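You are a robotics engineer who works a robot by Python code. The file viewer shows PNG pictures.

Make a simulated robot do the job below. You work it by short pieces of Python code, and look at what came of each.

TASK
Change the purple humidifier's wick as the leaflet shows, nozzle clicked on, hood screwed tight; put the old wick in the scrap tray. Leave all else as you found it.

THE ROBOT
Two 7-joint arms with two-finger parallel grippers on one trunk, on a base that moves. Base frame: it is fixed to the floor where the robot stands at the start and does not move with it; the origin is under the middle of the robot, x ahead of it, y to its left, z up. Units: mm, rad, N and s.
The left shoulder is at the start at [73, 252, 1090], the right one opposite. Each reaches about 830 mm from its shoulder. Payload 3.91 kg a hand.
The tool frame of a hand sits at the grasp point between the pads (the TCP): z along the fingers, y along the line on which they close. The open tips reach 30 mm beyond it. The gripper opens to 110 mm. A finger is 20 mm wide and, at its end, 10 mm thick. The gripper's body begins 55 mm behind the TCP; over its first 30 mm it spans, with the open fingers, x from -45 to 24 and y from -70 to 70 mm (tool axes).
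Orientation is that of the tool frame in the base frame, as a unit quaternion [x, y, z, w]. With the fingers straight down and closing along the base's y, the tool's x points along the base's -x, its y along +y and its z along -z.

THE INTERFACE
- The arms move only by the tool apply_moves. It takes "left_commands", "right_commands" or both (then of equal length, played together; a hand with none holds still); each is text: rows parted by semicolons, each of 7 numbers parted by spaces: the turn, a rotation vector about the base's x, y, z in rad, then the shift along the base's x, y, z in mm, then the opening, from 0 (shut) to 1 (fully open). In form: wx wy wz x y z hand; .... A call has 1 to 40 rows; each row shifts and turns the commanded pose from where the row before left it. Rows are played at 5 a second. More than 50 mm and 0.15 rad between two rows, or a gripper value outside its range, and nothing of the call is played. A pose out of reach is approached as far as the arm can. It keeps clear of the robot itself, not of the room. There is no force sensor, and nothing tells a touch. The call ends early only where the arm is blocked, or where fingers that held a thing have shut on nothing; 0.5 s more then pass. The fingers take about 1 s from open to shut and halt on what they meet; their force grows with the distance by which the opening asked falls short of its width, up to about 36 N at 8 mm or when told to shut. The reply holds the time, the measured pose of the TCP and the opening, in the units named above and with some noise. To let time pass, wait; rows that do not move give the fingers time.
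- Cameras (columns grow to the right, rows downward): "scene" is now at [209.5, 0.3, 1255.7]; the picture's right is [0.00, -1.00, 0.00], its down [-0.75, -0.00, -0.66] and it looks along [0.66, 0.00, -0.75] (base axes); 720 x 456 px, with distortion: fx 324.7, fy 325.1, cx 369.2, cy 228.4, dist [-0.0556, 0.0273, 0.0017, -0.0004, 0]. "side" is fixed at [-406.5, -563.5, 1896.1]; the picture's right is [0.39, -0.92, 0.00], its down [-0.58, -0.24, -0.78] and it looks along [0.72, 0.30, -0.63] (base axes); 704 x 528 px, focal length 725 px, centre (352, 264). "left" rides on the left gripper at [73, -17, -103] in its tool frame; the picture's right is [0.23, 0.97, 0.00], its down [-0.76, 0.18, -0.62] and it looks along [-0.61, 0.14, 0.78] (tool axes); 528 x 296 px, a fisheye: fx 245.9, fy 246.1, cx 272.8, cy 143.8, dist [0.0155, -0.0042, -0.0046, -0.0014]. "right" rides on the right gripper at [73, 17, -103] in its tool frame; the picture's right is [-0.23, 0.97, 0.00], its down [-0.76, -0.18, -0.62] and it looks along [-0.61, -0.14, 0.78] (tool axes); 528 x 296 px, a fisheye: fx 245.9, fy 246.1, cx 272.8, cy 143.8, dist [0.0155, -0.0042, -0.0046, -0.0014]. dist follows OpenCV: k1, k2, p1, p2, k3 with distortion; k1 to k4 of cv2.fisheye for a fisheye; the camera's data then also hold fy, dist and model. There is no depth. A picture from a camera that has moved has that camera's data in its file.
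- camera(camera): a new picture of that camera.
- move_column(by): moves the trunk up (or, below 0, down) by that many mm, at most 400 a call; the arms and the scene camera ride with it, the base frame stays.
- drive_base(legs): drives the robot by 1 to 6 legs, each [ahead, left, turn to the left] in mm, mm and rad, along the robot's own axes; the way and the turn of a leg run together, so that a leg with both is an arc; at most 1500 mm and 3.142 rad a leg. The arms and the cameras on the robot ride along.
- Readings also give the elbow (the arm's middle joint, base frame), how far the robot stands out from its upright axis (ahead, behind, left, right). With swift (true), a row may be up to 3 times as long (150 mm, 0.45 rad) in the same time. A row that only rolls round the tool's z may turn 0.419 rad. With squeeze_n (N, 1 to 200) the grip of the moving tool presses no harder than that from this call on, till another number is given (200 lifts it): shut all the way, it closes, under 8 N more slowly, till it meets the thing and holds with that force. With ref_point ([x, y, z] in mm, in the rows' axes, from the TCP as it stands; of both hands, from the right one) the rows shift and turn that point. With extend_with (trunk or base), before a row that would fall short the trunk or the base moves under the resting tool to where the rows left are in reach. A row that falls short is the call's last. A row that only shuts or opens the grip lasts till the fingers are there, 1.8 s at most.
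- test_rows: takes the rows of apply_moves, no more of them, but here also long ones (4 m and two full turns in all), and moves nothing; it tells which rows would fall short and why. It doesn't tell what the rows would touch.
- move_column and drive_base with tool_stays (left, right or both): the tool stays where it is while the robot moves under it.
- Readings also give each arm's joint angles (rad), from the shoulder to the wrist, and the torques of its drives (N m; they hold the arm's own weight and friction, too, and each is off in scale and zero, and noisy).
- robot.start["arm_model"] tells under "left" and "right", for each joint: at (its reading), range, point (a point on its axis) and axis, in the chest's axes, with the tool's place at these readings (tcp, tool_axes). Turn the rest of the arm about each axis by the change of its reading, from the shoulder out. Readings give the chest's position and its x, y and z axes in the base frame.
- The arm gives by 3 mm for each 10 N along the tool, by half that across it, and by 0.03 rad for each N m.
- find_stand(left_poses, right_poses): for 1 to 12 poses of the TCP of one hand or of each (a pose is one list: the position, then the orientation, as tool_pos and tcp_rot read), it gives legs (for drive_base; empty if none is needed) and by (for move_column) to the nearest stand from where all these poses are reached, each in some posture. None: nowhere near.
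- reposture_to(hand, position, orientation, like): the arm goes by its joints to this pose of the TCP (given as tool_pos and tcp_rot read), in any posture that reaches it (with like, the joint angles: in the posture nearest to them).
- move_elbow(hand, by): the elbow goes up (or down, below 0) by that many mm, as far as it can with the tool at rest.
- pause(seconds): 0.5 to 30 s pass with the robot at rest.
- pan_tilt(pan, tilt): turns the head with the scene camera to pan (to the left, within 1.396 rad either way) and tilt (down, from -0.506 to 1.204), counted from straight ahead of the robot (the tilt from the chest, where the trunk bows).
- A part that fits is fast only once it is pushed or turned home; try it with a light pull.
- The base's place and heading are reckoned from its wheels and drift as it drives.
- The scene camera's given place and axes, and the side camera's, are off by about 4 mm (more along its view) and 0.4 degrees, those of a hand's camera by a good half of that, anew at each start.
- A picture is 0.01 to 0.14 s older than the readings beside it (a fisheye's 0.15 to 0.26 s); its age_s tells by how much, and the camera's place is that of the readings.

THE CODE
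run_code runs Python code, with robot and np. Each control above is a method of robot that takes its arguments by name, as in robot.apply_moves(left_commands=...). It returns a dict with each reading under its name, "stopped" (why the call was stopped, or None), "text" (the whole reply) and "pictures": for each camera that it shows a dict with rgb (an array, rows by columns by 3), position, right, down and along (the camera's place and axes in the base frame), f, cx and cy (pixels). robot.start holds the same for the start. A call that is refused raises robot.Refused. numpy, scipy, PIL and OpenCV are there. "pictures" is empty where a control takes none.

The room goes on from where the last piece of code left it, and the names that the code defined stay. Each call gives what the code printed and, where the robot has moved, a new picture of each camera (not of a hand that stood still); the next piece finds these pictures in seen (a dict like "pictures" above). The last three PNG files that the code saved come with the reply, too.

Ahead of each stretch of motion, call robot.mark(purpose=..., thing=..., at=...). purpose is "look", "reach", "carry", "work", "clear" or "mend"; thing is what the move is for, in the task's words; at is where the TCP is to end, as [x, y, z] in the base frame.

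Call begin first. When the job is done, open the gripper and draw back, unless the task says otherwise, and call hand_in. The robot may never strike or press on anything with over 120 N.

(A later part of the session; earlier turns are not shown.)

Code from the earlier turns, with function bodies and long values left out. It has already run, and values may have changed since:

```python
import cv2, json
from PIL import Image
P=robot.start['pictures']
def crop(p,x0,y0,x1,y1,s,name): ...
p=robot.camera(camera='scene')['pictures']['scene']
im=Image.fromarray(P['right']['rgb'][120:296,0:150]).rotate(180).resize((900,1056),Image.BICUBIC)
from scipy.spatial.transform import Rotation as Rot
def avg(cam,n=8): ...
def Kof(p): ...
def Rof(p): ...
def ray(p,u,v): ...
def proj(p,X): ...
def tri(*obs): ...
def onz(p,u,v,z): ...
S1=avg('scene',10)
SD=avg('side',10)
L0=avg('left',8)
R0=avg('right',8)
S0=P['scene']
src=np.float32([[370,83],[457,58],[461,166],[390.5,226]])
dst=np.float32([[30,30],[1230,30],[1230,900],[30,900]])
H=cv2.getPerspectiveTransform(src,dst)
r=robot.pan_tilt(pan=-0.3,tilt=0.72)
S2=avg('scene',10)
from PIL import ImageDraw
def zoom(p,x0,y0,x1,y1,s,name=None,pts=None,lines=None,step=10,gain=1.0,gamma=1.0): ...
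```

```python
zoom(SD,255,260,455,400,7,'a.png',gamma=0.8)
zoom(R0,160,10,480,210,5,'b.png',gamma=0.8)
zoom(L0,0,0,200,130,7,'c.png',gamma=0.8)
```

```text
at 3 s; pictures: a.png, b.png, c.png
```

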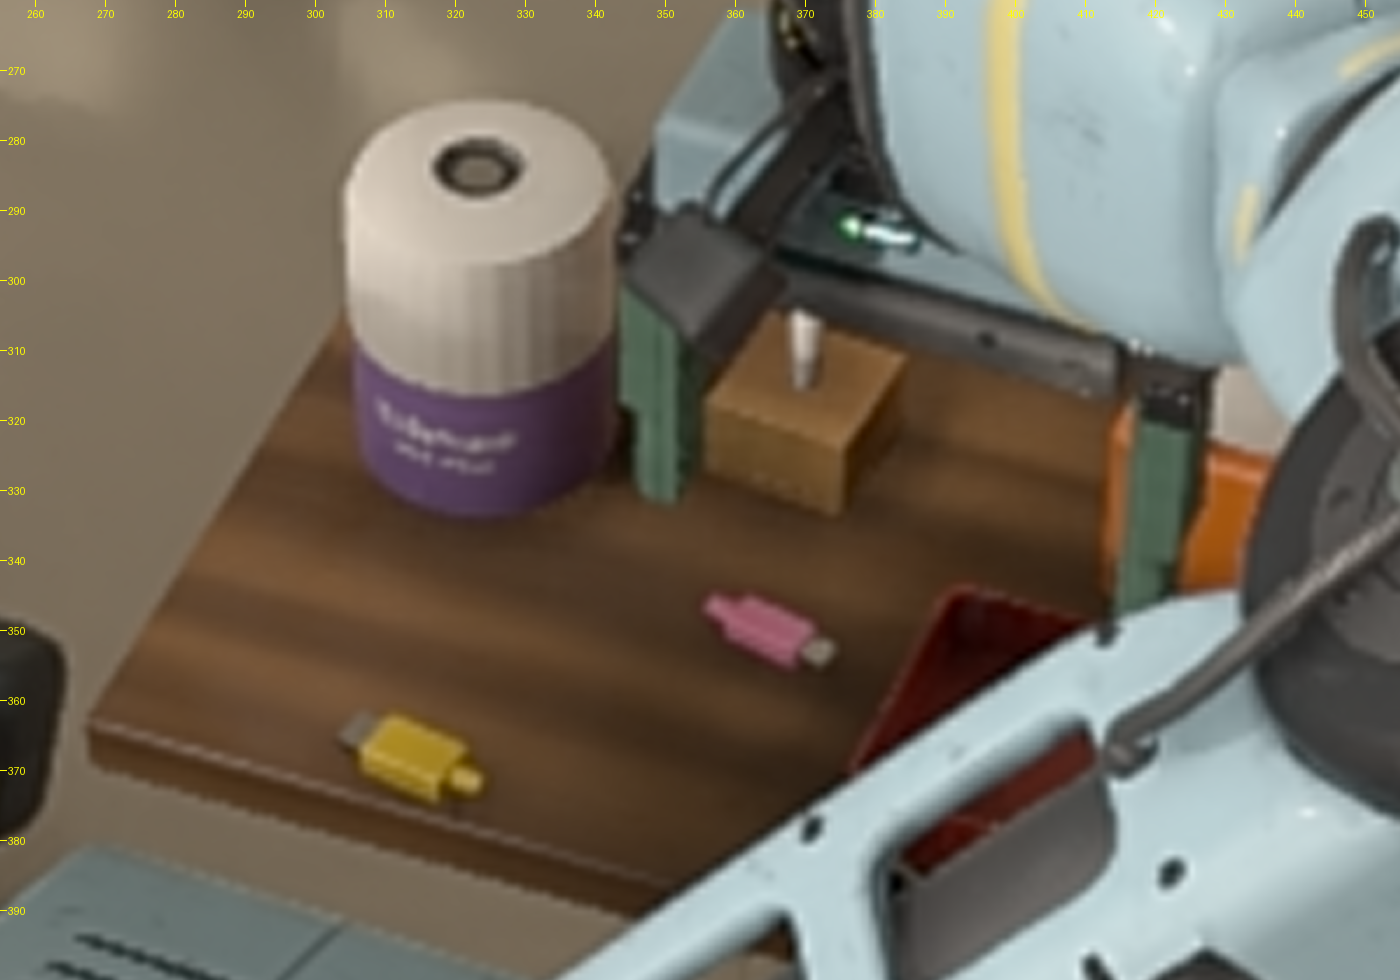

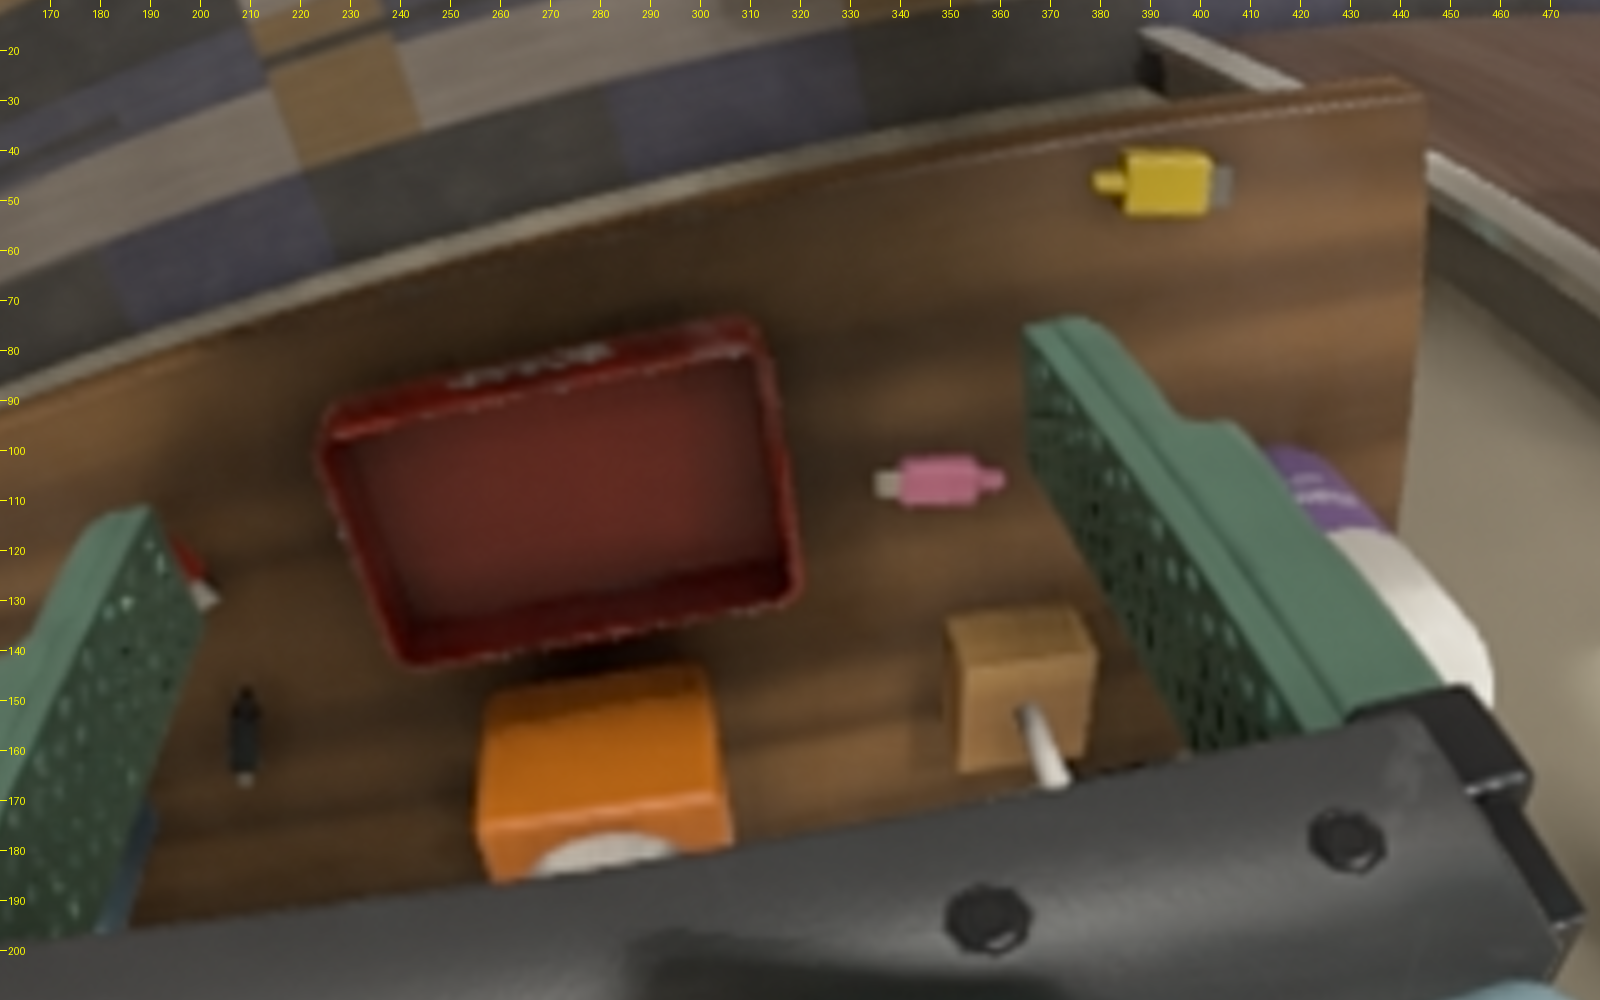

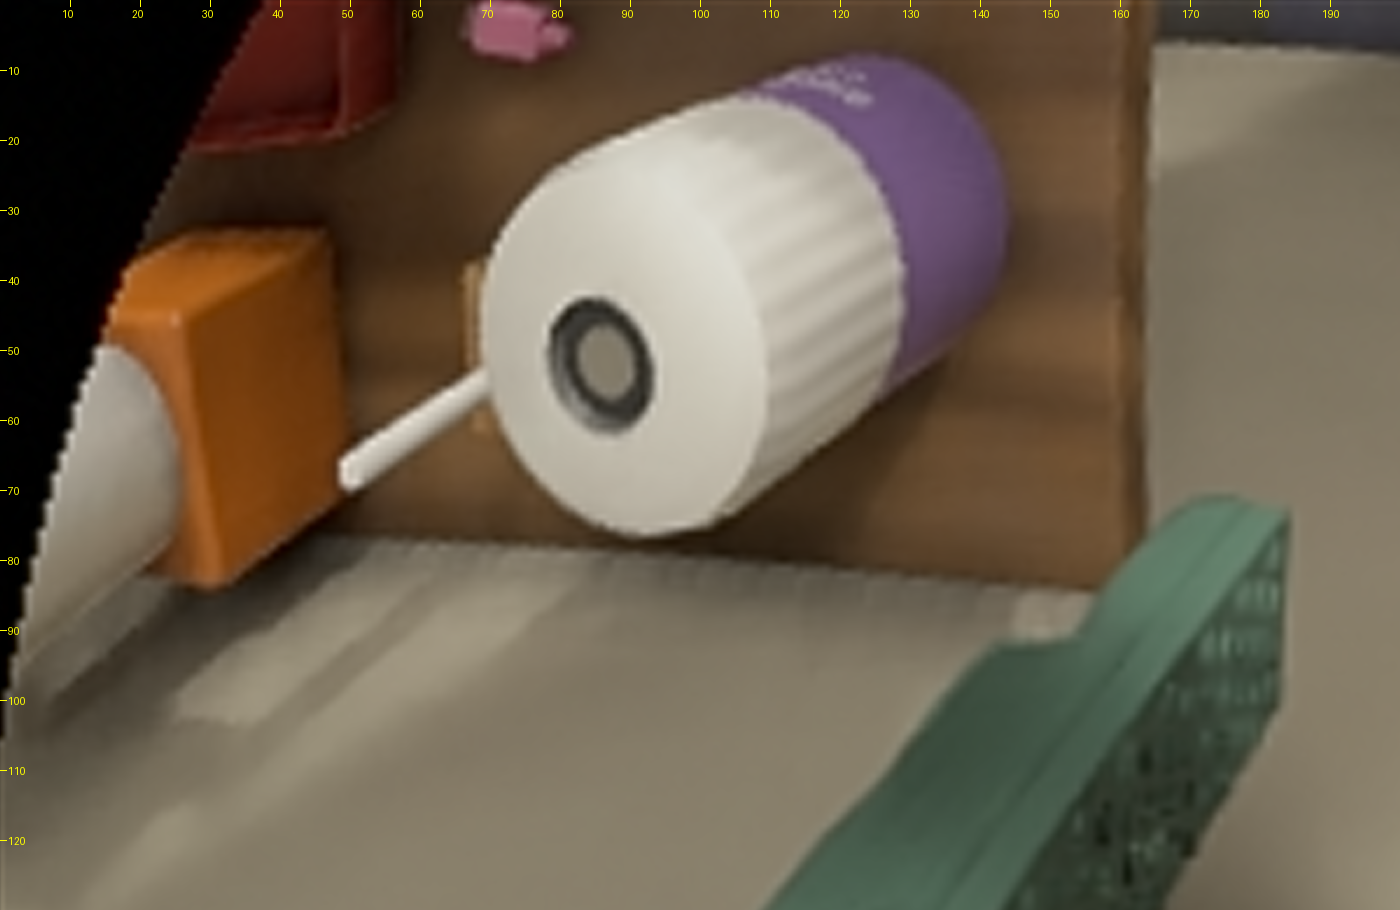

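```python
from scipy.optimize import least_squares
for p_,n_ in((S0,'scene'),(S1,'scene'),(S2,'scene'),(SD,'side'),(L0,'left'),(R0,'right')): p_['cam']=n_
OBS=[]
def add(p,x0,y0,s,**kw):
    for k,(u,v) in kw.items(): OBS.append((p,k,x0+u/s,y0+v/s))
add(S2,260,140,5,hole=(361,360),wick=(607,280),bBL=(529,400),bBR=(646,383),bFL=(556,463),bFR=(678,447),cFL=(561,533),cFR=(677,516),pink=(737,618),yel=(611,881),sBL=(155,470),lan=(910,336),blk=(1259,393))
add(S1,40,230,5,hole=(318,468),wick=(631,235),bBL=(609,400),bBR=(742,321),bFL=(671,470),bFR=(808,384),cFL=(699,530),cFR=(831,443),pink=(930,520),yel=(878,878),sBL=(95,719),lan=(1006,161),blk=(1361,73))
add(S0,360,110,5,hole=(339,259),wick=(612,220),bBL=(485,340),bBR=(613,346),bFL=(503,427),bFR=(634,430),cFL=(490,488),cFR=(613,492),pink=(656,607),yel=(474,830),sBL=(94,335),sFL=(140,901),lan=(921,358),blk=(1308,500))
add(SD,255,260,7,hole=(478,167),bBR=(908,355),bFL=(707,400),bFR=(843,445),cFR=(840,518),pink=(770,631),yel=(413,758),sFL=(89,722))
add(R0,160,10,5,bFL=(1097,650),bFR=(958,662),bBL=(1085,760),bBR=(960,772),cFL=(1076,606),cFR=(946,617),pink=(939,480),yel=(1168,182),sFL=(1424,95),lan=(718,797),blk=(245,735))
add(L0,0,0,7,hole=(601,365),wick=(348,474),pink=(506,31),lan=(176,320))
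CAL={c:np.zeros(6) for c in('scene','side','left','right')}
def cal(p,c=None):
    c=CAL[p['cam']] if c is None else c
    R=Rof(p); q=dict(p); q['position']=np.array(p['position'])+R.T@c[:3]
    R2=Rot.from_rotvec(c[3:]).as_matrix()@R; q['right'],q['down'],q['along']=R2; return q
SIG={'scene':[4,4,6,.007,.007,.007],'side':[4,4,6,.007,.007,.007],'left':[2.2,2.2,3,.004,.004,.004],'right':[2.2,2.2,3,.004,.004,.004]}
FIX=[]
def BA():
    names=sorted({o[1] for o in OBS}); cams=list(CAL)
    X0=np.concatenate([tri(*[(o[0],o[2],o[3]) for o in OBS if o[1]==n])[0] for n in names])
    def f(x):
        C={c:x[6*i:6*i+6] for i,c in enumerate(cams)}; X=x[24:].reshape(-1,3); res=[]
        for p,n,u,v in OBS: res+=list((proj(cal(p,C[p['cam']]),X[names.index(n)])[0]-[u,v])/0.5)
        for p,Xf,u,v,sg in FIX: res+=list((proj(cal(p,C[p['cam']]),Xf)[0]-[u,v])/sg)
        for c in cams: res+=list(C[c]/SIG[c])
        return np.array(res)
    s=least_squares(f,np.r_[np.zeros(24),X0],x_scale=np.r_[np.concatenate([SIG[c] for c in cams]),np.ones(len(X0))*3])
    for i,c in enumerate(cams): CAL[c]=s.x[6*i:6*i+6]; print(c,CAL[c][:3].round(1),np.degrees(CAL[c][3:]).round(2))
    PT={n:s.x[24:].reshape(-1,3)[i] for i,n in enumerate(names)}
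    for n in names: print(n,PT[n].round(1))
    print('rms px',np.sqrt(np.mean(s.fun[:2*len(OBS)]**2))*.5, 'fix',s.fun[2*len(OBS):-24].round(1))
    return PT
PT=BA()
st=robot.start
def T(r,h): return np.array(r[h+'_tool_pos'],float),Rot.from_quat(r[h+'_tcp_rot'])
def fingerlines(pos,R,op):
    L=[]
    for s in(1,-1):
        y=s*op/2;y2=s*(op/2+10)
        L.append(pos+R.apply([[10,y,-30],[10,y,0],[10,y,30],[-10,y,30],[-10,y,0],[-10,y,-30]]))
        L.append(pos+R.apply([[10,y,30],[10,y2,30],[-10,y2,30],[-10,y,30]]))
    return L
zoom(cal(R0),100,50,480,220,4,'a.png',lines=fingerlines(*T(st,'right'),109.8))
zoom(cal(L0),80,50,460,220,4,'b.png',lines=fingerlines(*T(st,'left'),109.9))
zoom(cal(S2),0,80,660,260,2.4,'c.png',lines=fingerlines(*T(st,'left'),109.9)+fingerlines(*T(st,'right'),109.8),step=20)
```

```text
scene [ 1.5  2.4 -4.2] [ 0.41 -0.07  0.15]
side [-0.4 -0.1 -3.1] [0.03 0.13 0.11]
left [ 0.1  0.2 -1.9] [-0.    0.01 -0.14]
right [-1.1  0.1 -1.9] [-0.02  0.04  0.13]
bBL [ 635.9 -152.7  890.3]
bBR [ 632.8 -196.2  890.3]
bFL [ 591.5 -150.2  892.3]
bFR [ 590.1 -194.   890.4]
blk [ 580.2 -429.3  870.8]
cFL [ 589.1 -149.8  867. ]
cFR [ 588.6 -193.2  863.8]
hole [579.6 -84.2 967.3]
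lan [ 588.2 -275.1  926. ]
pink [ 534.  -193.7  868. ]
sBL [673.3 -18.2 858.6]
sFL [434.3 -27.6 858.3]
wick [ 610.8 -172.5  958. ]
yel [ 451.  -121.1  868.1]
rms px 0.4950916580590989 fix []
at 3 s; pictures: a.png, b.png, c.png
```

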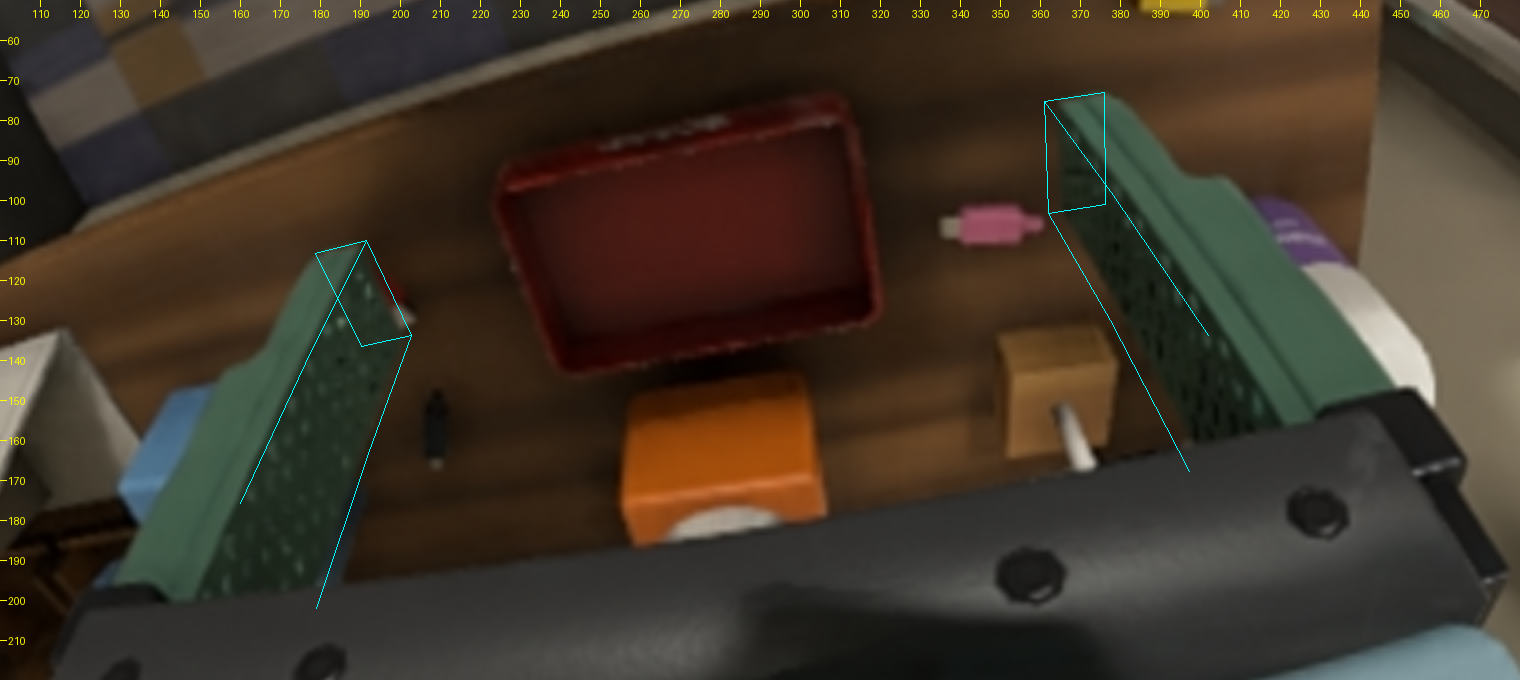

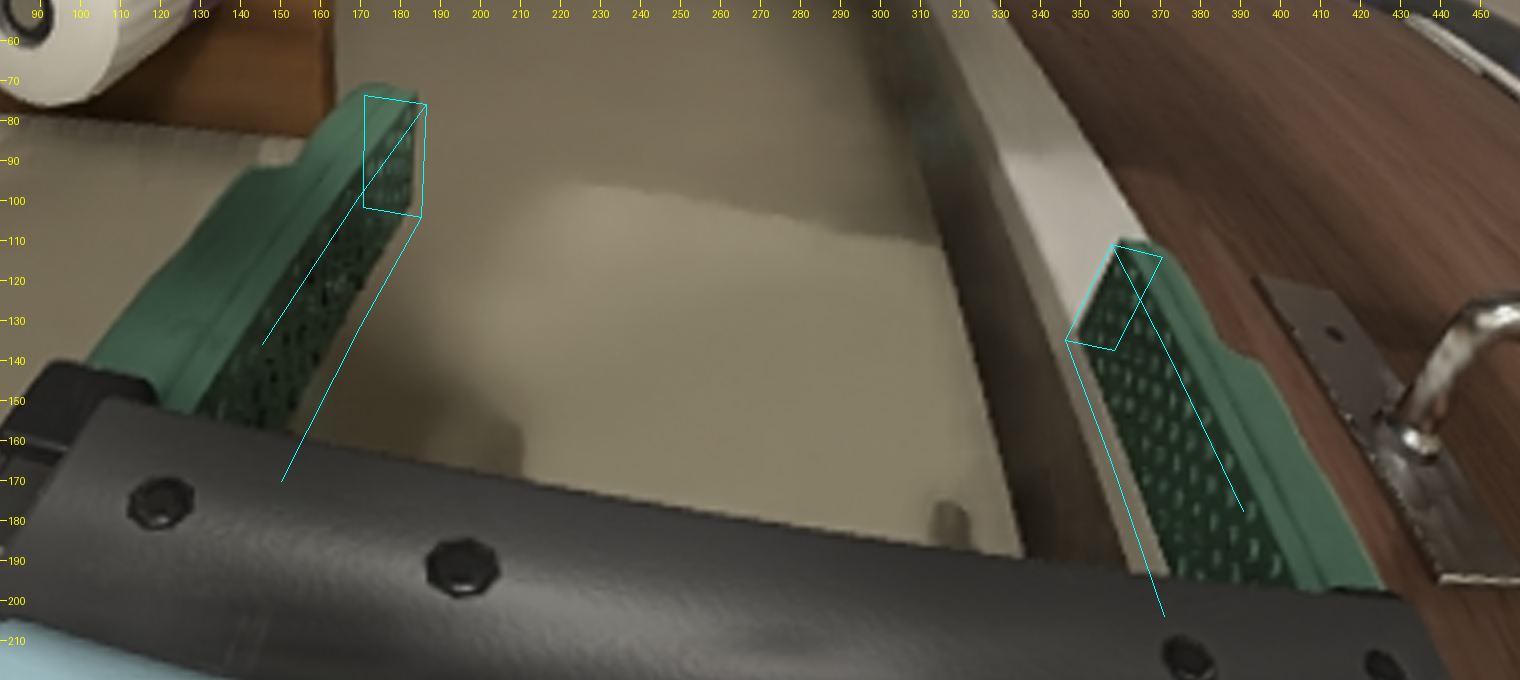

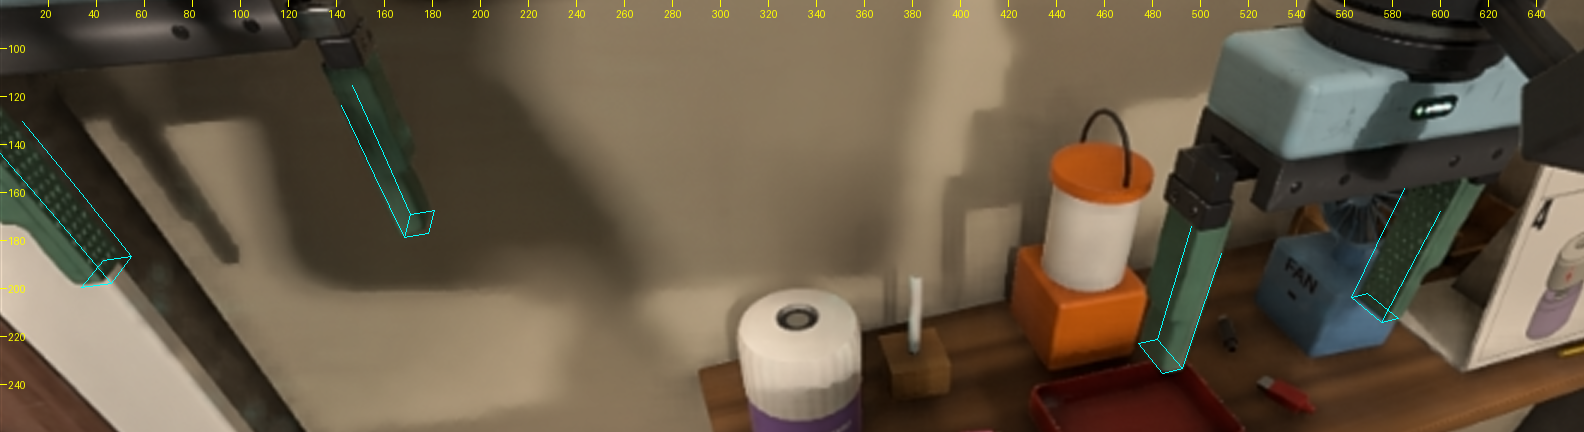

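```python
def circ(c,r,z,n=48):
    t=np.linspace(0,2*np.pi,n+1); return np.c_[c[0]+r*np.cos(t),c[1]+r*np.sin(t),np.full(n+1,z)]
pr,Rr=T(st,'right'); pl,Rl=T(st,'left')
g=55.7
FIX=[(R0,pr+Rr.apply([10,g,30]),160+1025/5,10+327/5,1.2),(R0,pr+Rr.apply([-10,g,30]),160+1027/5,10+465/5,1.2),(R0,pr+Rr.apply([10,-g,30]),160+148/5,10+505/5,1.2),(R0,pr+Rr.apply([-10,-g,30]),160+204/5,10+625/5,1.2),
(L0,pl+Rl.apply([10,-g,30]),1290/7,512/7,1.2),(L0,pl+Rl.apply([-10,-g,30]),1280/7,708/7,1.2),(L0,pl+Rl.apply([10,g,30]),80+1121/4,50+237/4,1.2),(L0,pl+Rl.apply([-10,g,30]),80+1076/4,50+335/4,1.2)]
PT=BA()
c=PT['hole'][:2]; ZS=862
Ls=[circ(c,37,ZS),circ(c,38,ZS+48),circ(c,38,ZS+95),circ(c,12,PT['hole'][2])]
ims=[zoom(cal(S2),295,190,375,290,6,lines=Ls),zoom(cal(S1),60,295,180,405,5.4,lines=Ls),zoom(cal(SD),290,265,360,345,7.5,lines=Ls),zoom(cal(L0),60,0,150,90,6.6,lines=Ls)]
def mont(ims,name,cols=2):
    w=max(i.width for i in ims);h=max(i.height for i in ims);rows=(len(ims)+cols-1)//cols
    M=Image.new('RGB',(w*cols,h*rows))
    for k,i in enumerate(ims): M.paste(i,((k%cols)*w,(k//cols)*h))
    M.save(name)
mont(ims,'a.png')
def ortho(p,z,xr=(400,700),yr=(-560,20),s=2.5,name=None,gamma=.7):
    xs=np.arange(xr[1],xr[0],-1/s); ys=np.arange(yr[1],yr[0],-1/s); X,Y=np.meshgrid(xs,ys,indexing='ij')
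    uv=proj(p,np.c_[X.ravel(),Y.ravel(),np.full(X.size,z)]).reshape(*X.shape,2).astype(np.float32)
    a=cv2.remap(p['rgb'],uv[...,0],uv[...,1],cv2.INTER_CUBIC); im=Image.fromarray((255*(a/255.)**gamma).astype(np.uint8)); d=ImageDraw.Draw(im)
    for x in range(int(np.ceil(xr[0]/50)*50),xr[1]+1,50):
        for y in range(int(np.ceil(yr[0]/50)*50),yr[1]+1,50):
            u=(yr[1]-y)*s;v=(xr[1]-x)*s; d.line([u-4,v,u+4,v],fill='yellow');d.line([u,v-4,u,v+4],fill='yellow'); d.text((u+3,v+2),f'{x},{y}',fill='yellow')
    if name: im.save(name)
    return im
ortho(cal(S2),ZS,name='b.png')
```

```text
scene [ 1.5  2.5 -3.3] [ 0.46 -0.04  0.19]
side [-0.2  0.  -4.3] [0.06 0.09 0.14]
left [-0.1  1.4  0.7] [-0.03  0.02 -0.23]
right [-1.5 -0.6  0.7] [0.08 0.05 0.12]
bBL [ 638.3 -153.1  887.3]
bBR [ 635.1 -196.8  887.3]
bFL [ 593.7 -150.7  889.3]
bFR [ 592.2 -194.6  887.5]
blk [ 581.7 -430.3  868.5]
cFL [ 591.2 -150.3  863.9]
cFR [ 590.7 -193.8  860.8]
hole [582.  -84.4 964.7]
lan [ 590.3 -275.9  923.4]
pink [ 535.9 -194.3  865. ]
sBL [675.5 -17.9 855.7]
sFL [436.  -27.7 854.9]
wick [ 613.2 -173.1  955.4]
yel [ 452.6 -121.6  865. ]
rms px 0.4985660784259925 fix [-0.5 -0.3  0.   0.3  0.2 -0.3  0.5 -0.2 -0.   0.1  0.1  0.8  0.  -0.1
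 -0.3 -0.2]
at 3 s; pictures: a.png, b.png
```

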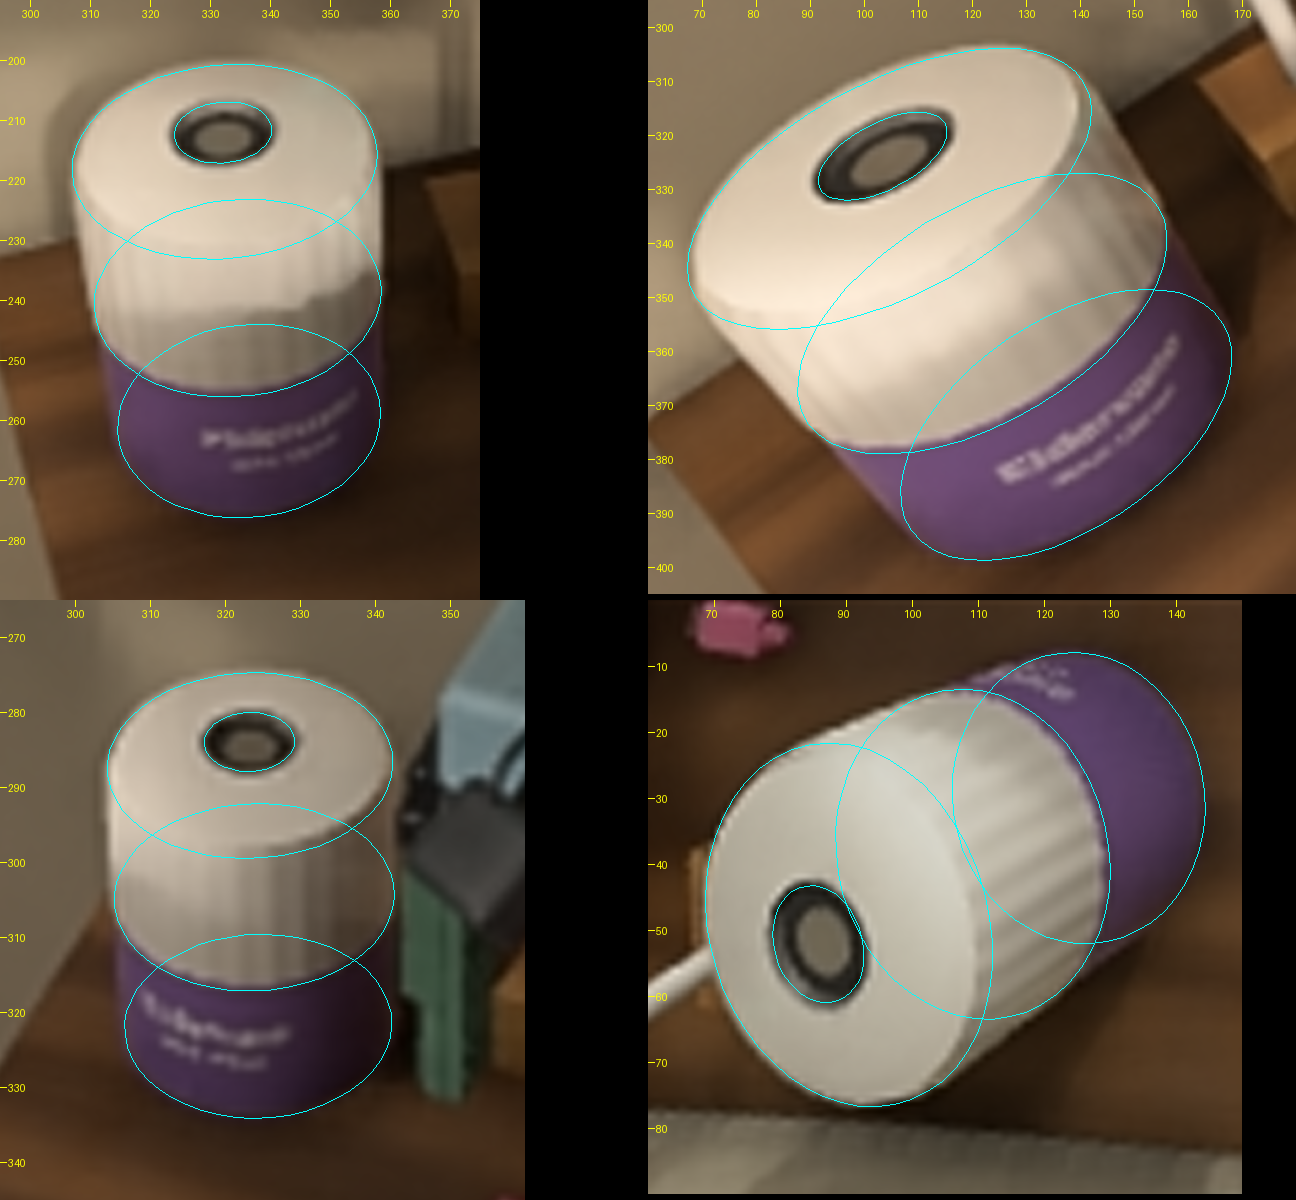

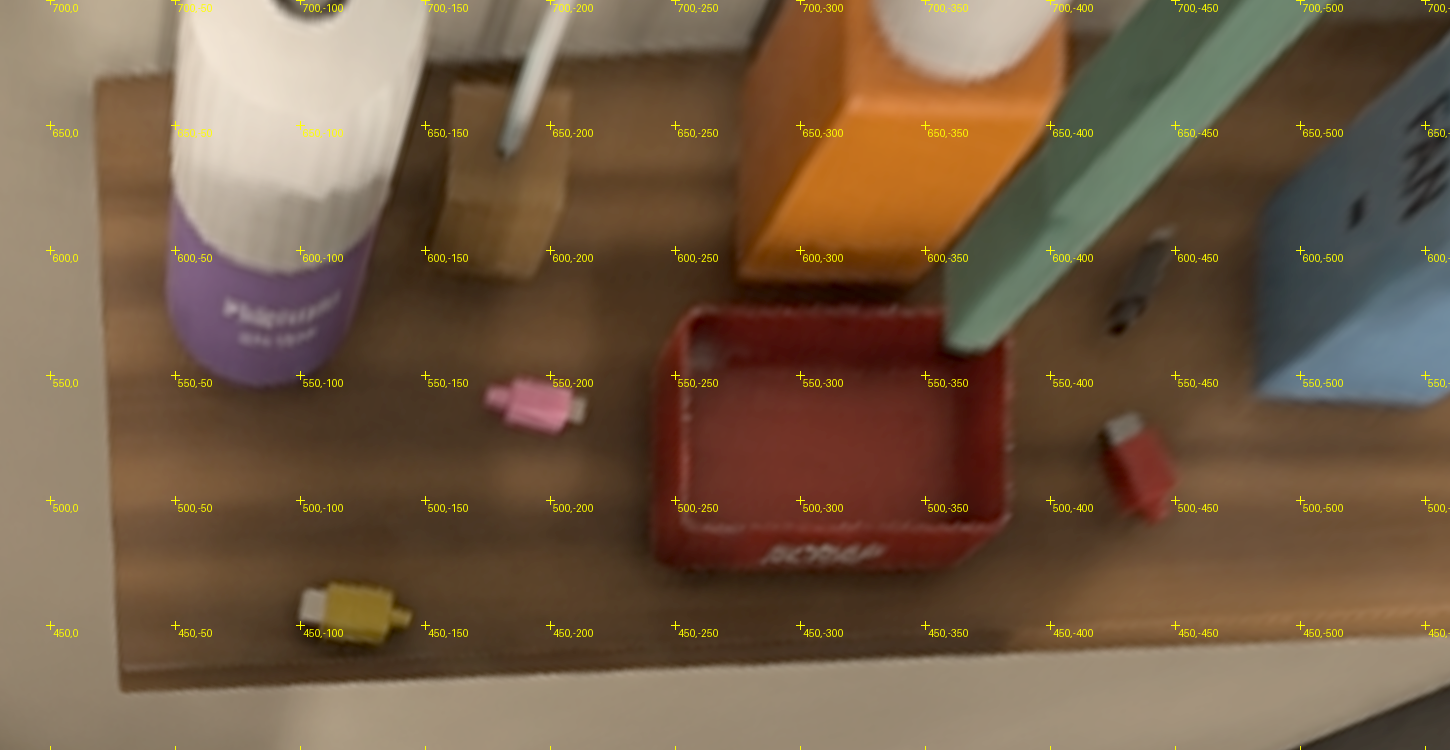

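```python
def box(pos,R,x,y,z):
    L=[]
    for zz in z: L.append(pos+R.apply([[x[0],y[0],zz],[x[1],y[0],zz],[x[1],y[1],zz],[x[0],y[1],zz],[x[0],y[0],zz]]))
    for xx in x:
        for yy in y: L.append(pos+R.apply([[xx,yy,z[0]],[xx,yy,z[1]]]))
    return L
B=box(pr,Rr,(-45,24),(-70,70),(-55,-85))+[pr+Rr.apply([[0,0,0],[0,0,-190]])]
zoom(cal(S1),200,0,420,290,4,'a.png',lines=B,pts=[R0['position']],step=20,gamma=.7)
zoom(cal(S2),460,0,720,250,4,'b.png',lines=B,pts=[R0['position']],step=20,gamma=.7)
print('switch BR',tri((cal(S2),238,68),(cal(SD),294,173)))
print('switch BL',tri((cal(S2),165,75),(cal(SD),256,163)))
def onx(p,u,v,x):
    o,d=ray(p,u,v); return (o+d*(x-o[0])/d[0]).round(1)
print('door frame foot',onz(cal(S0),303,365,0),onz(cal(S0),291,365,0),onz(cal(S0),305,349,0),onz(cal(S0),500,340,0))
print('handle',onx(cal(S0),105,120,650))
```

```text
switch BR (array([ 655.5,    5. , 1156.1]), [2.5, 2.5])
switch BL (array([ 660.7,   89.8, 1155.1]), [3.8, 3.8])
door frame foot [601.5 247.    0. ] [600.9 292.3   0. ] [662.3 247.2   0. ] [ 700.7 -522.9    0. ]
handle [650.  410.5 992.5]
at 3 s; pictures: a.png, b.png
```

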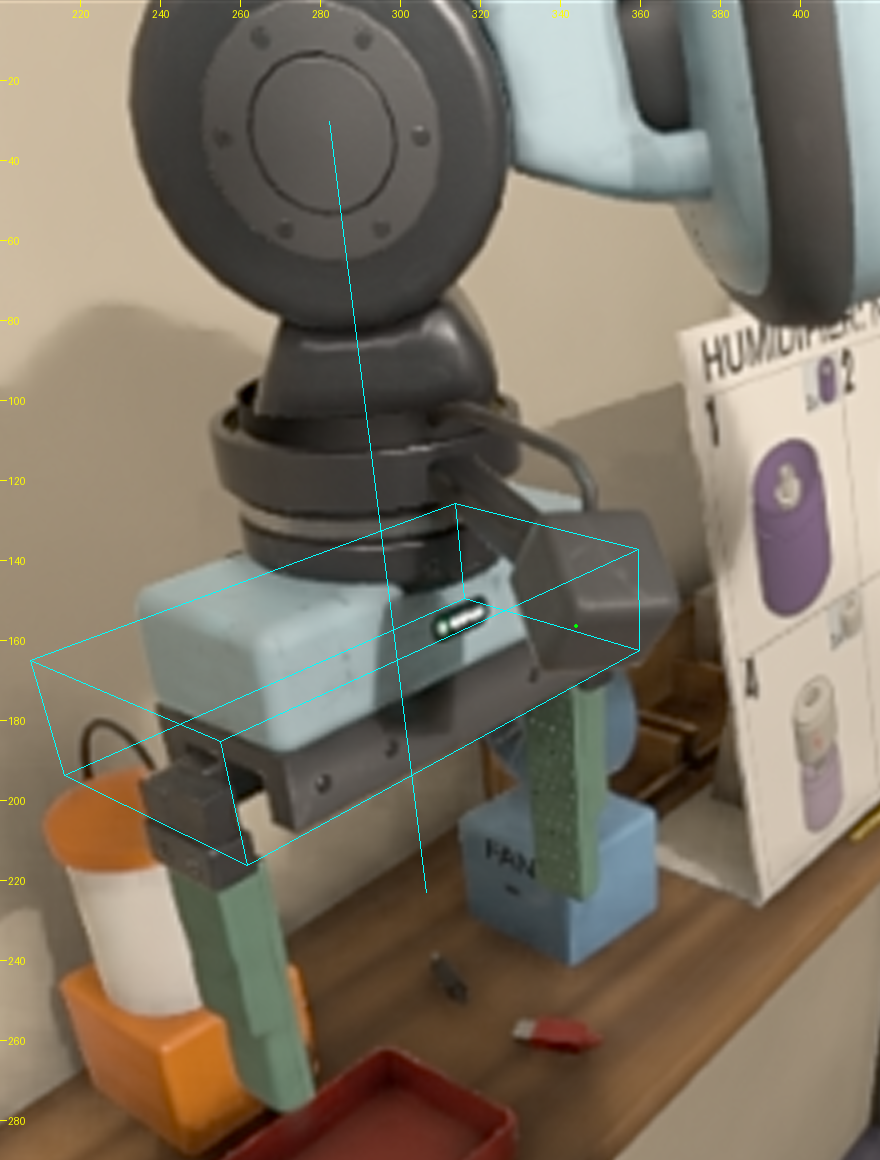

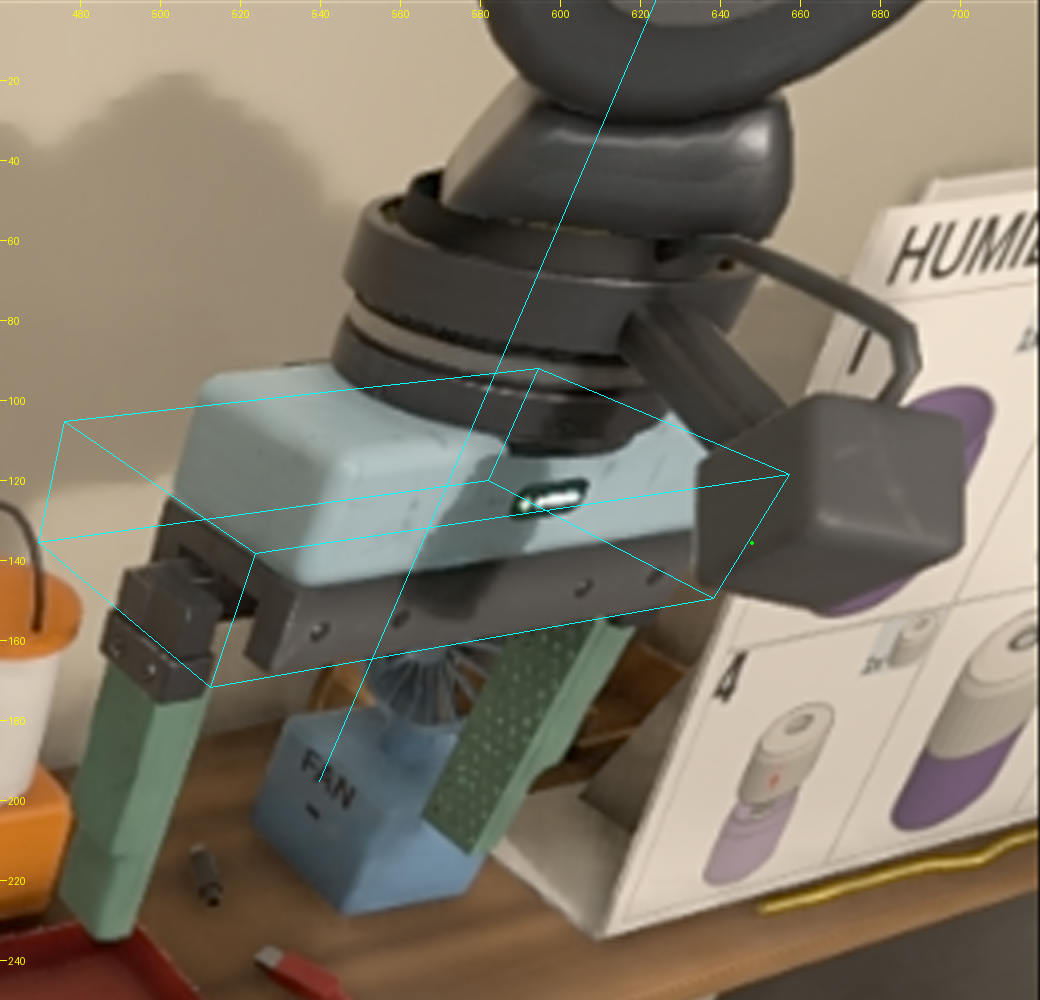

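```python
from scipy.spatial.transform import Slerp
RD=Rot.from_quat([0,1,0,0])
def Rz(d): return Rot.from_euler('z',d,degrees=True)
def down(yaw,tilt=0): # tilt>0: fingers lean away from the robot (wrist nearer), about the closing axis
    return Rz(yaw)*Rot.from_euler('y',-tilt,degrees=True)*RD
CMD={'left':[pl.copy(),Rl,1.0],'right':[pr.copy(),Rr,1.0]}
def ease(n):
    t=np.arange(1,n+1)/n; return 0.6*(3*t*t-2*t**3)+0.4*t
def seg(start,pos=None,R=None,op=None,n=None,via=(),v=35,w=0.115,lin=False):
    p0,R0_,o0=start; pos=p0 if pos is None else np.array(pos,float); R=R0_ if R is None else R; op=o0 if op is None else op
    C=np.array([p0,*via,pos],float); tt=np.linspace(0,1,400)
    from scipy.special import comb
    m=len(C)-1; cur=sum(comb(m,i)*(tt**i*(1-tt)**(m-i))[:,None]*C[i] for i in range(m+1))
    sl=np.r_[0,np.cumsum(np.linalg.norm(np.diff(cur,axis=0),axis=1))]; rv=(R*R0_.inv()).as_rotvec()
    if n is None: n=int(max(2,np.ceil(sl[-1]/v),np.ceil(np.linalg.norm(rv)/w)))
    out=[]
    for s in (np.arange(1,n+1)/n if lin else ease(n)):
        p=np.array([np.interp(s*sl[-1],sl,cur[:,k]) for k in range(3)]) if sl[-1]>1e-6 else p0
        out.append([p,Rot.from_rotvec(rv*s)*R0_,o0+(op-o0)*s])
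    return out
def rows(h,path):
    prev=CMD[h];o=[]
    for q in path:
        o.append(' '.join(f'{x:.5f}' for x in [*(q[1]*prev[1].inv()).as_rotvec(),*(q[0]-prev[0]),min(1,max(0,q[2]))])); prev=q
    return '; '.join(o)
def kw(L,R):
    n=max(len(L or []),len(R or []));k={}
    if L: k['left_commands']=rows('left',L+[L[-1]]*(n-len(L)))
    if R: k['right_commands']=rows('right',R+[R[-1]]*(n-len(R)))
    return k
LOG=[]
def rep(r):
    print('t',r['time_s'],'stopped',r['stopped'],'chest',r['chest position'])
    for h in('left','right'):
        p,R=T(r,h); print(' ',h,p,'err',(p-CMD[h][0]).round(1),'rot err deg',np.degrees((R*CMD[h][1].inv()).as_rotvec()).round(1),'open',r[h+'_opening'],'\n     q',r[h+'_joint angles'],'tq',r[h+'_joint torques'],'elb',r[h+'_elbow'])
def go(L=None,R=None,**k):
    global last
    r=robot.apply_moves(**kw(L,R),**k); last=r
    if L: CMD['left']=list(L[-1])
    if R: CMD['right']=list(R[-1])
    LOG.append({a:b for a,b in r.items() if a!='pictures'}); rep(r)
    extra=[l for l in r['text'].split('\n') if not any(l.startswith(x) for x in('left_','right_','time_s','trunk travel','robot x','stands','chest','head'))]
    if extra: print(extra)
    return r
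def test(L=None,R=None): print(robot.test_rows(**kw(L,R))['text'])
def shot(cam,n=6):
    p=avg(cam,n);p['cam']=cam;return p
C=np.array([582,-84.5])
a=np.radians(15); zl=np.array([np.sin(a),-np.cos(a),0]); xl=np.array([0,0,1.]); RL=Rot.from_matrix(np.c_[xl,np.cross(zl,xl),zl])
preL=np.r_[C,895]-zl*65
pL=seg(CMD['left'],preL,RL,1,via=[[530,110,900]],n=21)
pR=seg(CMD['right'],[*C,1012],down(-95),1,via=[[560,-110,1071]],n=21)
test(pL,pR)
test(R=[pR[-1],[np.r_[C,955],down(-95),1]]+[[np.r_[C,955],down(y),1] for y in range(-75,146,20)])
```

```text
right hand would fall short: row 13, 14, 15, 16, 17, 18, 19, 20, 21 (row 13: joint 2 at its end (1 is at the shoulder); short by 17.0 mm and 0.105 rad; another posture of the arm reaches the last pose; with extend_with the robot looks for a place from which the rows are in reach)
right hand would fall short: row 1, 2, 3, 4, 5, 6, 7, 8, 9, 10, 11, 12, 13, 14 (row 1: joint 2 at its end (1 is at the shoulder); short by 94.0 mm and 0.593 rad; another posture of the arm reaches the last pose; with extend_with the robot looks for a place from which the rows are in reach)
at 3 s; pictures: scene, side
```

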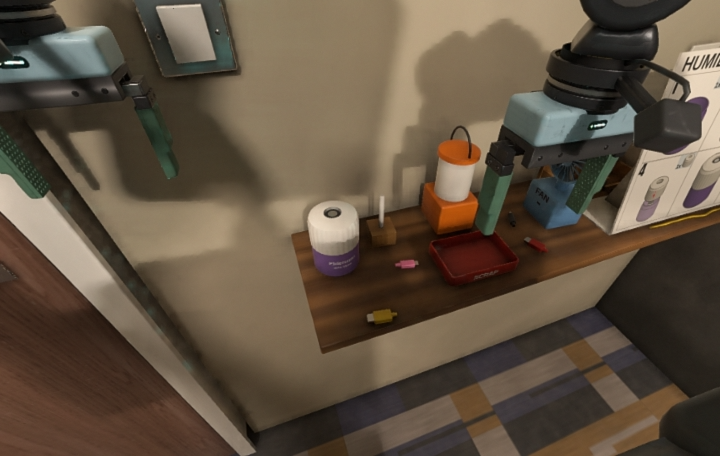

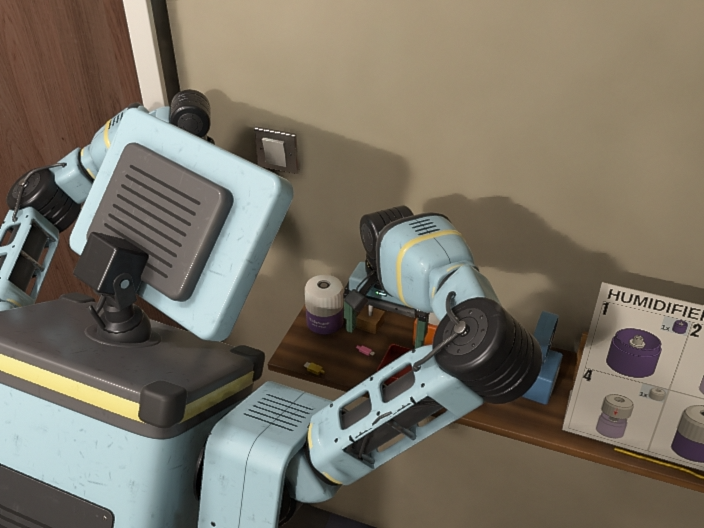

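```python
AM=st['arm_model']; last=st
def fk(h,q,r=None,all=False):
    r=r or last; m=AM[h]; Rm=np.eye(3); t=np.zeros(3); pts=[]
    for i in range(7):
        ax=np.array(m['axis'][i]);ax/=np.linalg.norm(ax); pt=np.array(m['point'][i]); pts.append(Rm@pt+t)
        Ri=Rot.from_rotvec(ax*(q[i]-m['at'][i])).as_matrix(); t=Rm@(pt-Ri@pt)+t; Rm=Rm@Ri
    Cx=np.array(r['chest axes']).T; c0=np.array(r['chest position'])
    p=Cx@(Rm@np.array(m['tcp'])+t)+c0; Rt=Rot.from_matrix(Cx@Rm@np.array(m['tool_axes']).T)
    return (p,Rt,np.array([Cx@x+c0 for x in pts])) if all else (p,Rt)
for h in('left','right'):
    p,R=fk(h,st[h+'_joint angles']); print(p.round(1),R.as_quat().round(3))
def ik(h,pos,R,q0,r=None,wq=0.02):
    lim=np.array(AM[h]['range']); q0=np.clip(q0,lim[:,0]+1e-3,lim[:,1]-1e-3)
    def f(q):
        p,Rt=fk(h,q,r); return np.r_[p-pos,(Rt*R.inv()).as_rotvec()*300,(q-q0)*wq]
    s=least_squares(f,q0,bounds=(lim[:,0],lim[:,1])); return s.x,np.linalg.norm(s.fun[:6])
rng=np.random.default_rng(0); lim=np.array(AM['right']['range']); sol=[]
for i in range(70):
    q,e=ik('right',np.r_[C,955],down(20),rng.uniform(lim[:,0],lim[:,1]))
    if e<.5: sol.append((np.minimum(q-lim[:,0],lim[:,1]-q).min(),q))
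for m,q in sorted(sol,key=lambda s:-s[0]): print(round(m,2),q.round(2),fk('right',q,all=True)[2][3].round())
```

```text
[ 547.   146.6 1115.4] [0. 1. 0. 0.]
[ 414.6 -276.1 1070.5] [ 0.  1. -0.  0.]
0.48 [ 2.31  0.32 -1.73  1.34 -1.35  1.52 -2.49] [ 392. -328. 1153.]
0.48 [ 2.42  0.29 -1.9   1.34 -1.22  1.42 -2.52] [ 386. -321. 1181.]
0.47 [ 2.49  0.26 -2.03  1.34  2.03 -1.34  0.59] [ 381. -312. 1202.]
0.46 [ 2.29  0.32 -1.69  1.34 -1.39  1.55 -2.48] [ 393. -329. 1146.]
0.45 [ 2.28  0.32 -1.68  1.34 -1.4   1.56 -2.48] [ 393. -329. 1143.]
0.4 [ 2.56  0.22 -2.15  1.34 -1.    1.27 -2.6 ] [ 376. -301. 1221.]
0.36 [ 2.19  0.33 -1.54  1.34  1.64 -1.65  0.67] [ 396. -330. 1119.]
0.31 [ 2.15  0.32 -1.47  1.34 -1.56  1.7  -2.47] [ 397. -329. 1106.]
0.25 [ 2.09  0.32 -1.38  1.34  1.51 -1.75  0.67] [ 398. -327. 1091.]
0.16 [ 2.    0.29 -1.23  1.34 -1.74  1.85 -2.48] [ 399. -320. 1065.]
0.05 [ 1.9   0.25 -1.07  1.34  1.26 -1.96  0.63] [ 398. -308. 1038.]
0.0 [ 1.86  0.22 -0.99  1.34 -1.96  2.01 -2.53] [ 397. -301. 1025.]
0.0 [ 1.86  0.22 -0.99  1.34  1.19 -2.01  0.61] [ 397. -301. 1025.]
0.0 [ 1.86  0.22 -0.99  1.34  1.19 -2.01  0.61] [ 397. -301. 1025.]
0.0 [ 1.86  0.22 -0.99  1.34  1.19 -2.01  0.61] [ 397. -301. 1025.]
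0.0 [ 1.86  0.22 -0.99  1.34  1.19 -2.01  0.61] [ 397. -301. 1025.]
0.0 [ 1.86  0.22 -0.99  1.34  1.19 -2.01  0.61] [ 397. -301. 1025.]
0.0 [ 1.86  0.22 -0.99  1.34  1.19 -2.01  0.61] [ 397. -301. 1025.]
0.0 [ 1.86  0.22 -0.99  1.34  1.19 -2.01  0.61] [ 397. -301. 1025.]
at 3 s; pictures: none, as the robot has not moved
```

```python
q0=np.array(st['right_joint angles'])
for tgt,yaw in (([540,-110,1060],-70),([500,-150,1080],-50),([450,-200,1090],-30),([582,-84,1020],-95)):
    q1,e=ik('right',np.array(tgt,float),down(yaw),np.array([2.45,.35,-1.85,1.4,1.9,-1.5,0.65+np.radians(20-yaw)]))
    print(tgt,q1.round(2),e)
    for s in np.linspace(0,1,9):
        p,R,J=fk('right',q0+(q1-q0)*s,all=True); print('  ',round(s,2),p.round(),R.apply([0,0,1]).round(2),'elb',J[3].round(),'wr',J[5].round())
print(robot.find_stand(right_poses=[[582,-84,955,*down(-95).as_quat()],[582,-84,955,*down(135).as_quat()],[613,-173,1040,*down(0,20).as_quat()],[485,-185,910,*down(0).as_quat()]],left_poses=[[578,-70,895,*RL.as_quat()]])['text'])
```

```text
[540, -110, 1060] [ 2.57  0.41 -1.78  1.48  2.   -1.6   2.25] 3.1310190700971404e-07
   0.0 [ 415. -276. 1071.] [ 0. -0. -1.] elb [ 187. -479. 1305.] wr [ 415. -276. 1261.]
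   0.12 [ 415. -374. 1090.] [ 0.11  0.15 -0.98] elb [ 116. -535. 1261.] wr [ 394. -403. 1277.]
   0.25 [ 411. -432. 1069.] [ 0.19  0.34 -0.92] elb [  82. -571. 1188.] wr [ 376. -496. 1245.]
   0.38 [ 427. -436. 1029.] [ 0.2   0.53 -0.83] elb [  95. -584. 1109.] wr [ 390. -536. 1186.]
   0.5 [ 462. -388.  998.] [ 0.12  0.66 -0.74] elb [ 150. -575. 1053.] wr [ 440. -513. 1139.]
   0.62 [ 499. -305.  991.] [-0.02  0.69 -0.72] elb [ 227. -543. 1038.] wr [ 502. -436. 1129.]
   0.75 [ 521. -215. 1005.] [-0.14  0.58 -0.8 ] elb [ 302. -493. 1070.] wr [ 547. -326. 1157.]
   0.88 [ 530. -145. 1027.] [-0.14  0.34 -0.93] elb [ 351. -430. 1139.] wr [ 557. -210. 1204.]
   1.0 [ 540. -110. 1060.] [ 0. -0. -1.] elb [ 358. -358. 1228.] wr [ 540. -110. 1250.]
[500, -150, 1080] [ 2.64  0.57 -1.77  1.67  2.03 -1.63  1.94] 8.413610590273769e-07
   0.0 [ 415. -276. 1071.] [ 0. -0. -1.] elb [ 187. -479. 1305.] wr [ 415. -276. 1261.]
   0.12 [ 410. -368. 1091.] [ 0.1   0.13 -0.99] elb [ 114. -531. 1267.] wr [ 390. -393. 1279.]
   0.25 [ 400. -421. 1077.] [ 0.17  0.3  -0.94] elb [  77. -567. 1200.] wr [ 368. -479. 1255.]
   0.38 [ 409. -426. 1044.] [ 0.18  0.48 -0.86] elb [  84. -583. 1127.] wr [ 375. -518. 1207.]
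   0.5 [ 437. -386. 1020.] [ 0.12  0.61 -0.78] elb [ 132. -580. 1072.] wr [ 414. -502. 1169.]
   0.62 [ 467. -315. 1017.] [-0.    0.65 -0.76] elb [ 203. -557. 1056.] wr [ 467. -438. 1162.]
   0.75 [ 486. -239. 1030.] [-0.1   0.55 -0.83] elb [ 274. -518. 1085.] wr [ 506. -343. 1188.]
   0.88 [ 493. -178. 1051.] [-0.11  0.32 -0.94] elb [ 321. -466. 1151.] wr [ 515. -240. 1230.]
   1.0 [ 500. -150. 1080.] [-0. -0. -1.] elb [ 330. -405. 1237.] wr [ 500. -150. 1270.]
[450, -200, 1090] [ 2.71  0.76 -1.75  1.88  2.06 -1.67  1.63] 1.4015668558491637e-06
   0.0 [ 415. -276. 1071.] [ 0. -0. -1.] elb [ 187. -479. 1305.] wr [ 415. -276. 1261.]
   0.12 [ 403. -362. 1092.] [ 0.09  0.1  -0.99] elb [ 113. -527. 1274.] wr [ 385. -381. 1280.]
   0.25 [ 387. -411. 1083.] [ 0.15  0.25 -0.96] elb [  71. -561. 1215.] wr [ 358. -459. 1264.]
   0.38 [ 388. -418. 1057.] [ 0.17  0.42 -0.89] elb [  70. -580. 1147.] wr [ 356. -497. 1227.]
   0.5 [ 405. -386. 1038.] [ 0.12  0.54 -0.83] elb [ 107. -584. 1095.] wr [ 383. -489. 1196.]
   0.62 [ 427. -330. 1035.] [ 0.02  0.58 -0.81] elb [ 168. -571. 1075.] wr [ 423. -440. 1190.]
   0.75 [ 441. -268. 1046.] [-0.07  0.5  -0.86] elb [ 233. -545. 1096.] wr [ 454. -363. 1211.]
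   0.88 [ 447. -220. 1065.] [-0.08  0.3  -0.95] elb [ 278. -507. 1154.] wr [ 462. -276. 1246.]
   1.0 [ 450. -200. 1090.] [-0. -0. -1.] elb [ 290. -460. 1235.] wr [ 450. -200. 1280.]
[582, -84, 1020] [ 2.48  0.29 -1.81  1.28  1.95 -1.56  2.61] 5.857131670497639e-07
   0.0 [ 415. -276. 1071.] [ 0. -0. -1.] elb [ 187. -479. 1305.] wr [ 415. -276. 1261.]
   0.12 [ 422. -381. 1087.] [ 0.12  0.17 -0.98] elb [ 117. -537. 1256.] wr [ 399. -412. 1273.]
   0.25 [ 422. -445. 1059.] [ 0.2   0.36 -0.91] elb [  86. -573. 1177.] wr [ 384. -514. 1232.]
   0.38 [ 442. -450. 1006.] [ 0.21  0.55 -0.81] elb [ 103. -584. 1094.] wr [ 403. -554. 1160.]
   0.5 [ 483. -395.  963.] [ 0.12  0.69 -0.72] elb [ 162. -569. 1035.] wr [ 461. -526. 1100.]
   0.62 [ 526. -302.  949.] [-0.03  0.72 -0.7 ] elb [ 244. -529. 1017.] wr [ 532. -438. 1081.]
   0.75 [ 553. -202.  958.] [-0.16  0.61 -0.78] elb [ 322. -470. 1048.] wr [ 583. -317. 1107.]
   0.88 [ 566. -124.  981.] [-0.17  0.35 -0.92] elb [ 372. -397. 1116.] wr [ 598. -191. 1156.]
   1.0 [ 582.  -84. 1020.] [ 0.  0. -1.] elb [ 380. -317. 1203.] wr [ 582.  -84. 1210.]
legs: [[75.0, 0.0, 0.0]]
by: 0.0
at 3 s; pictures: scene, side
```

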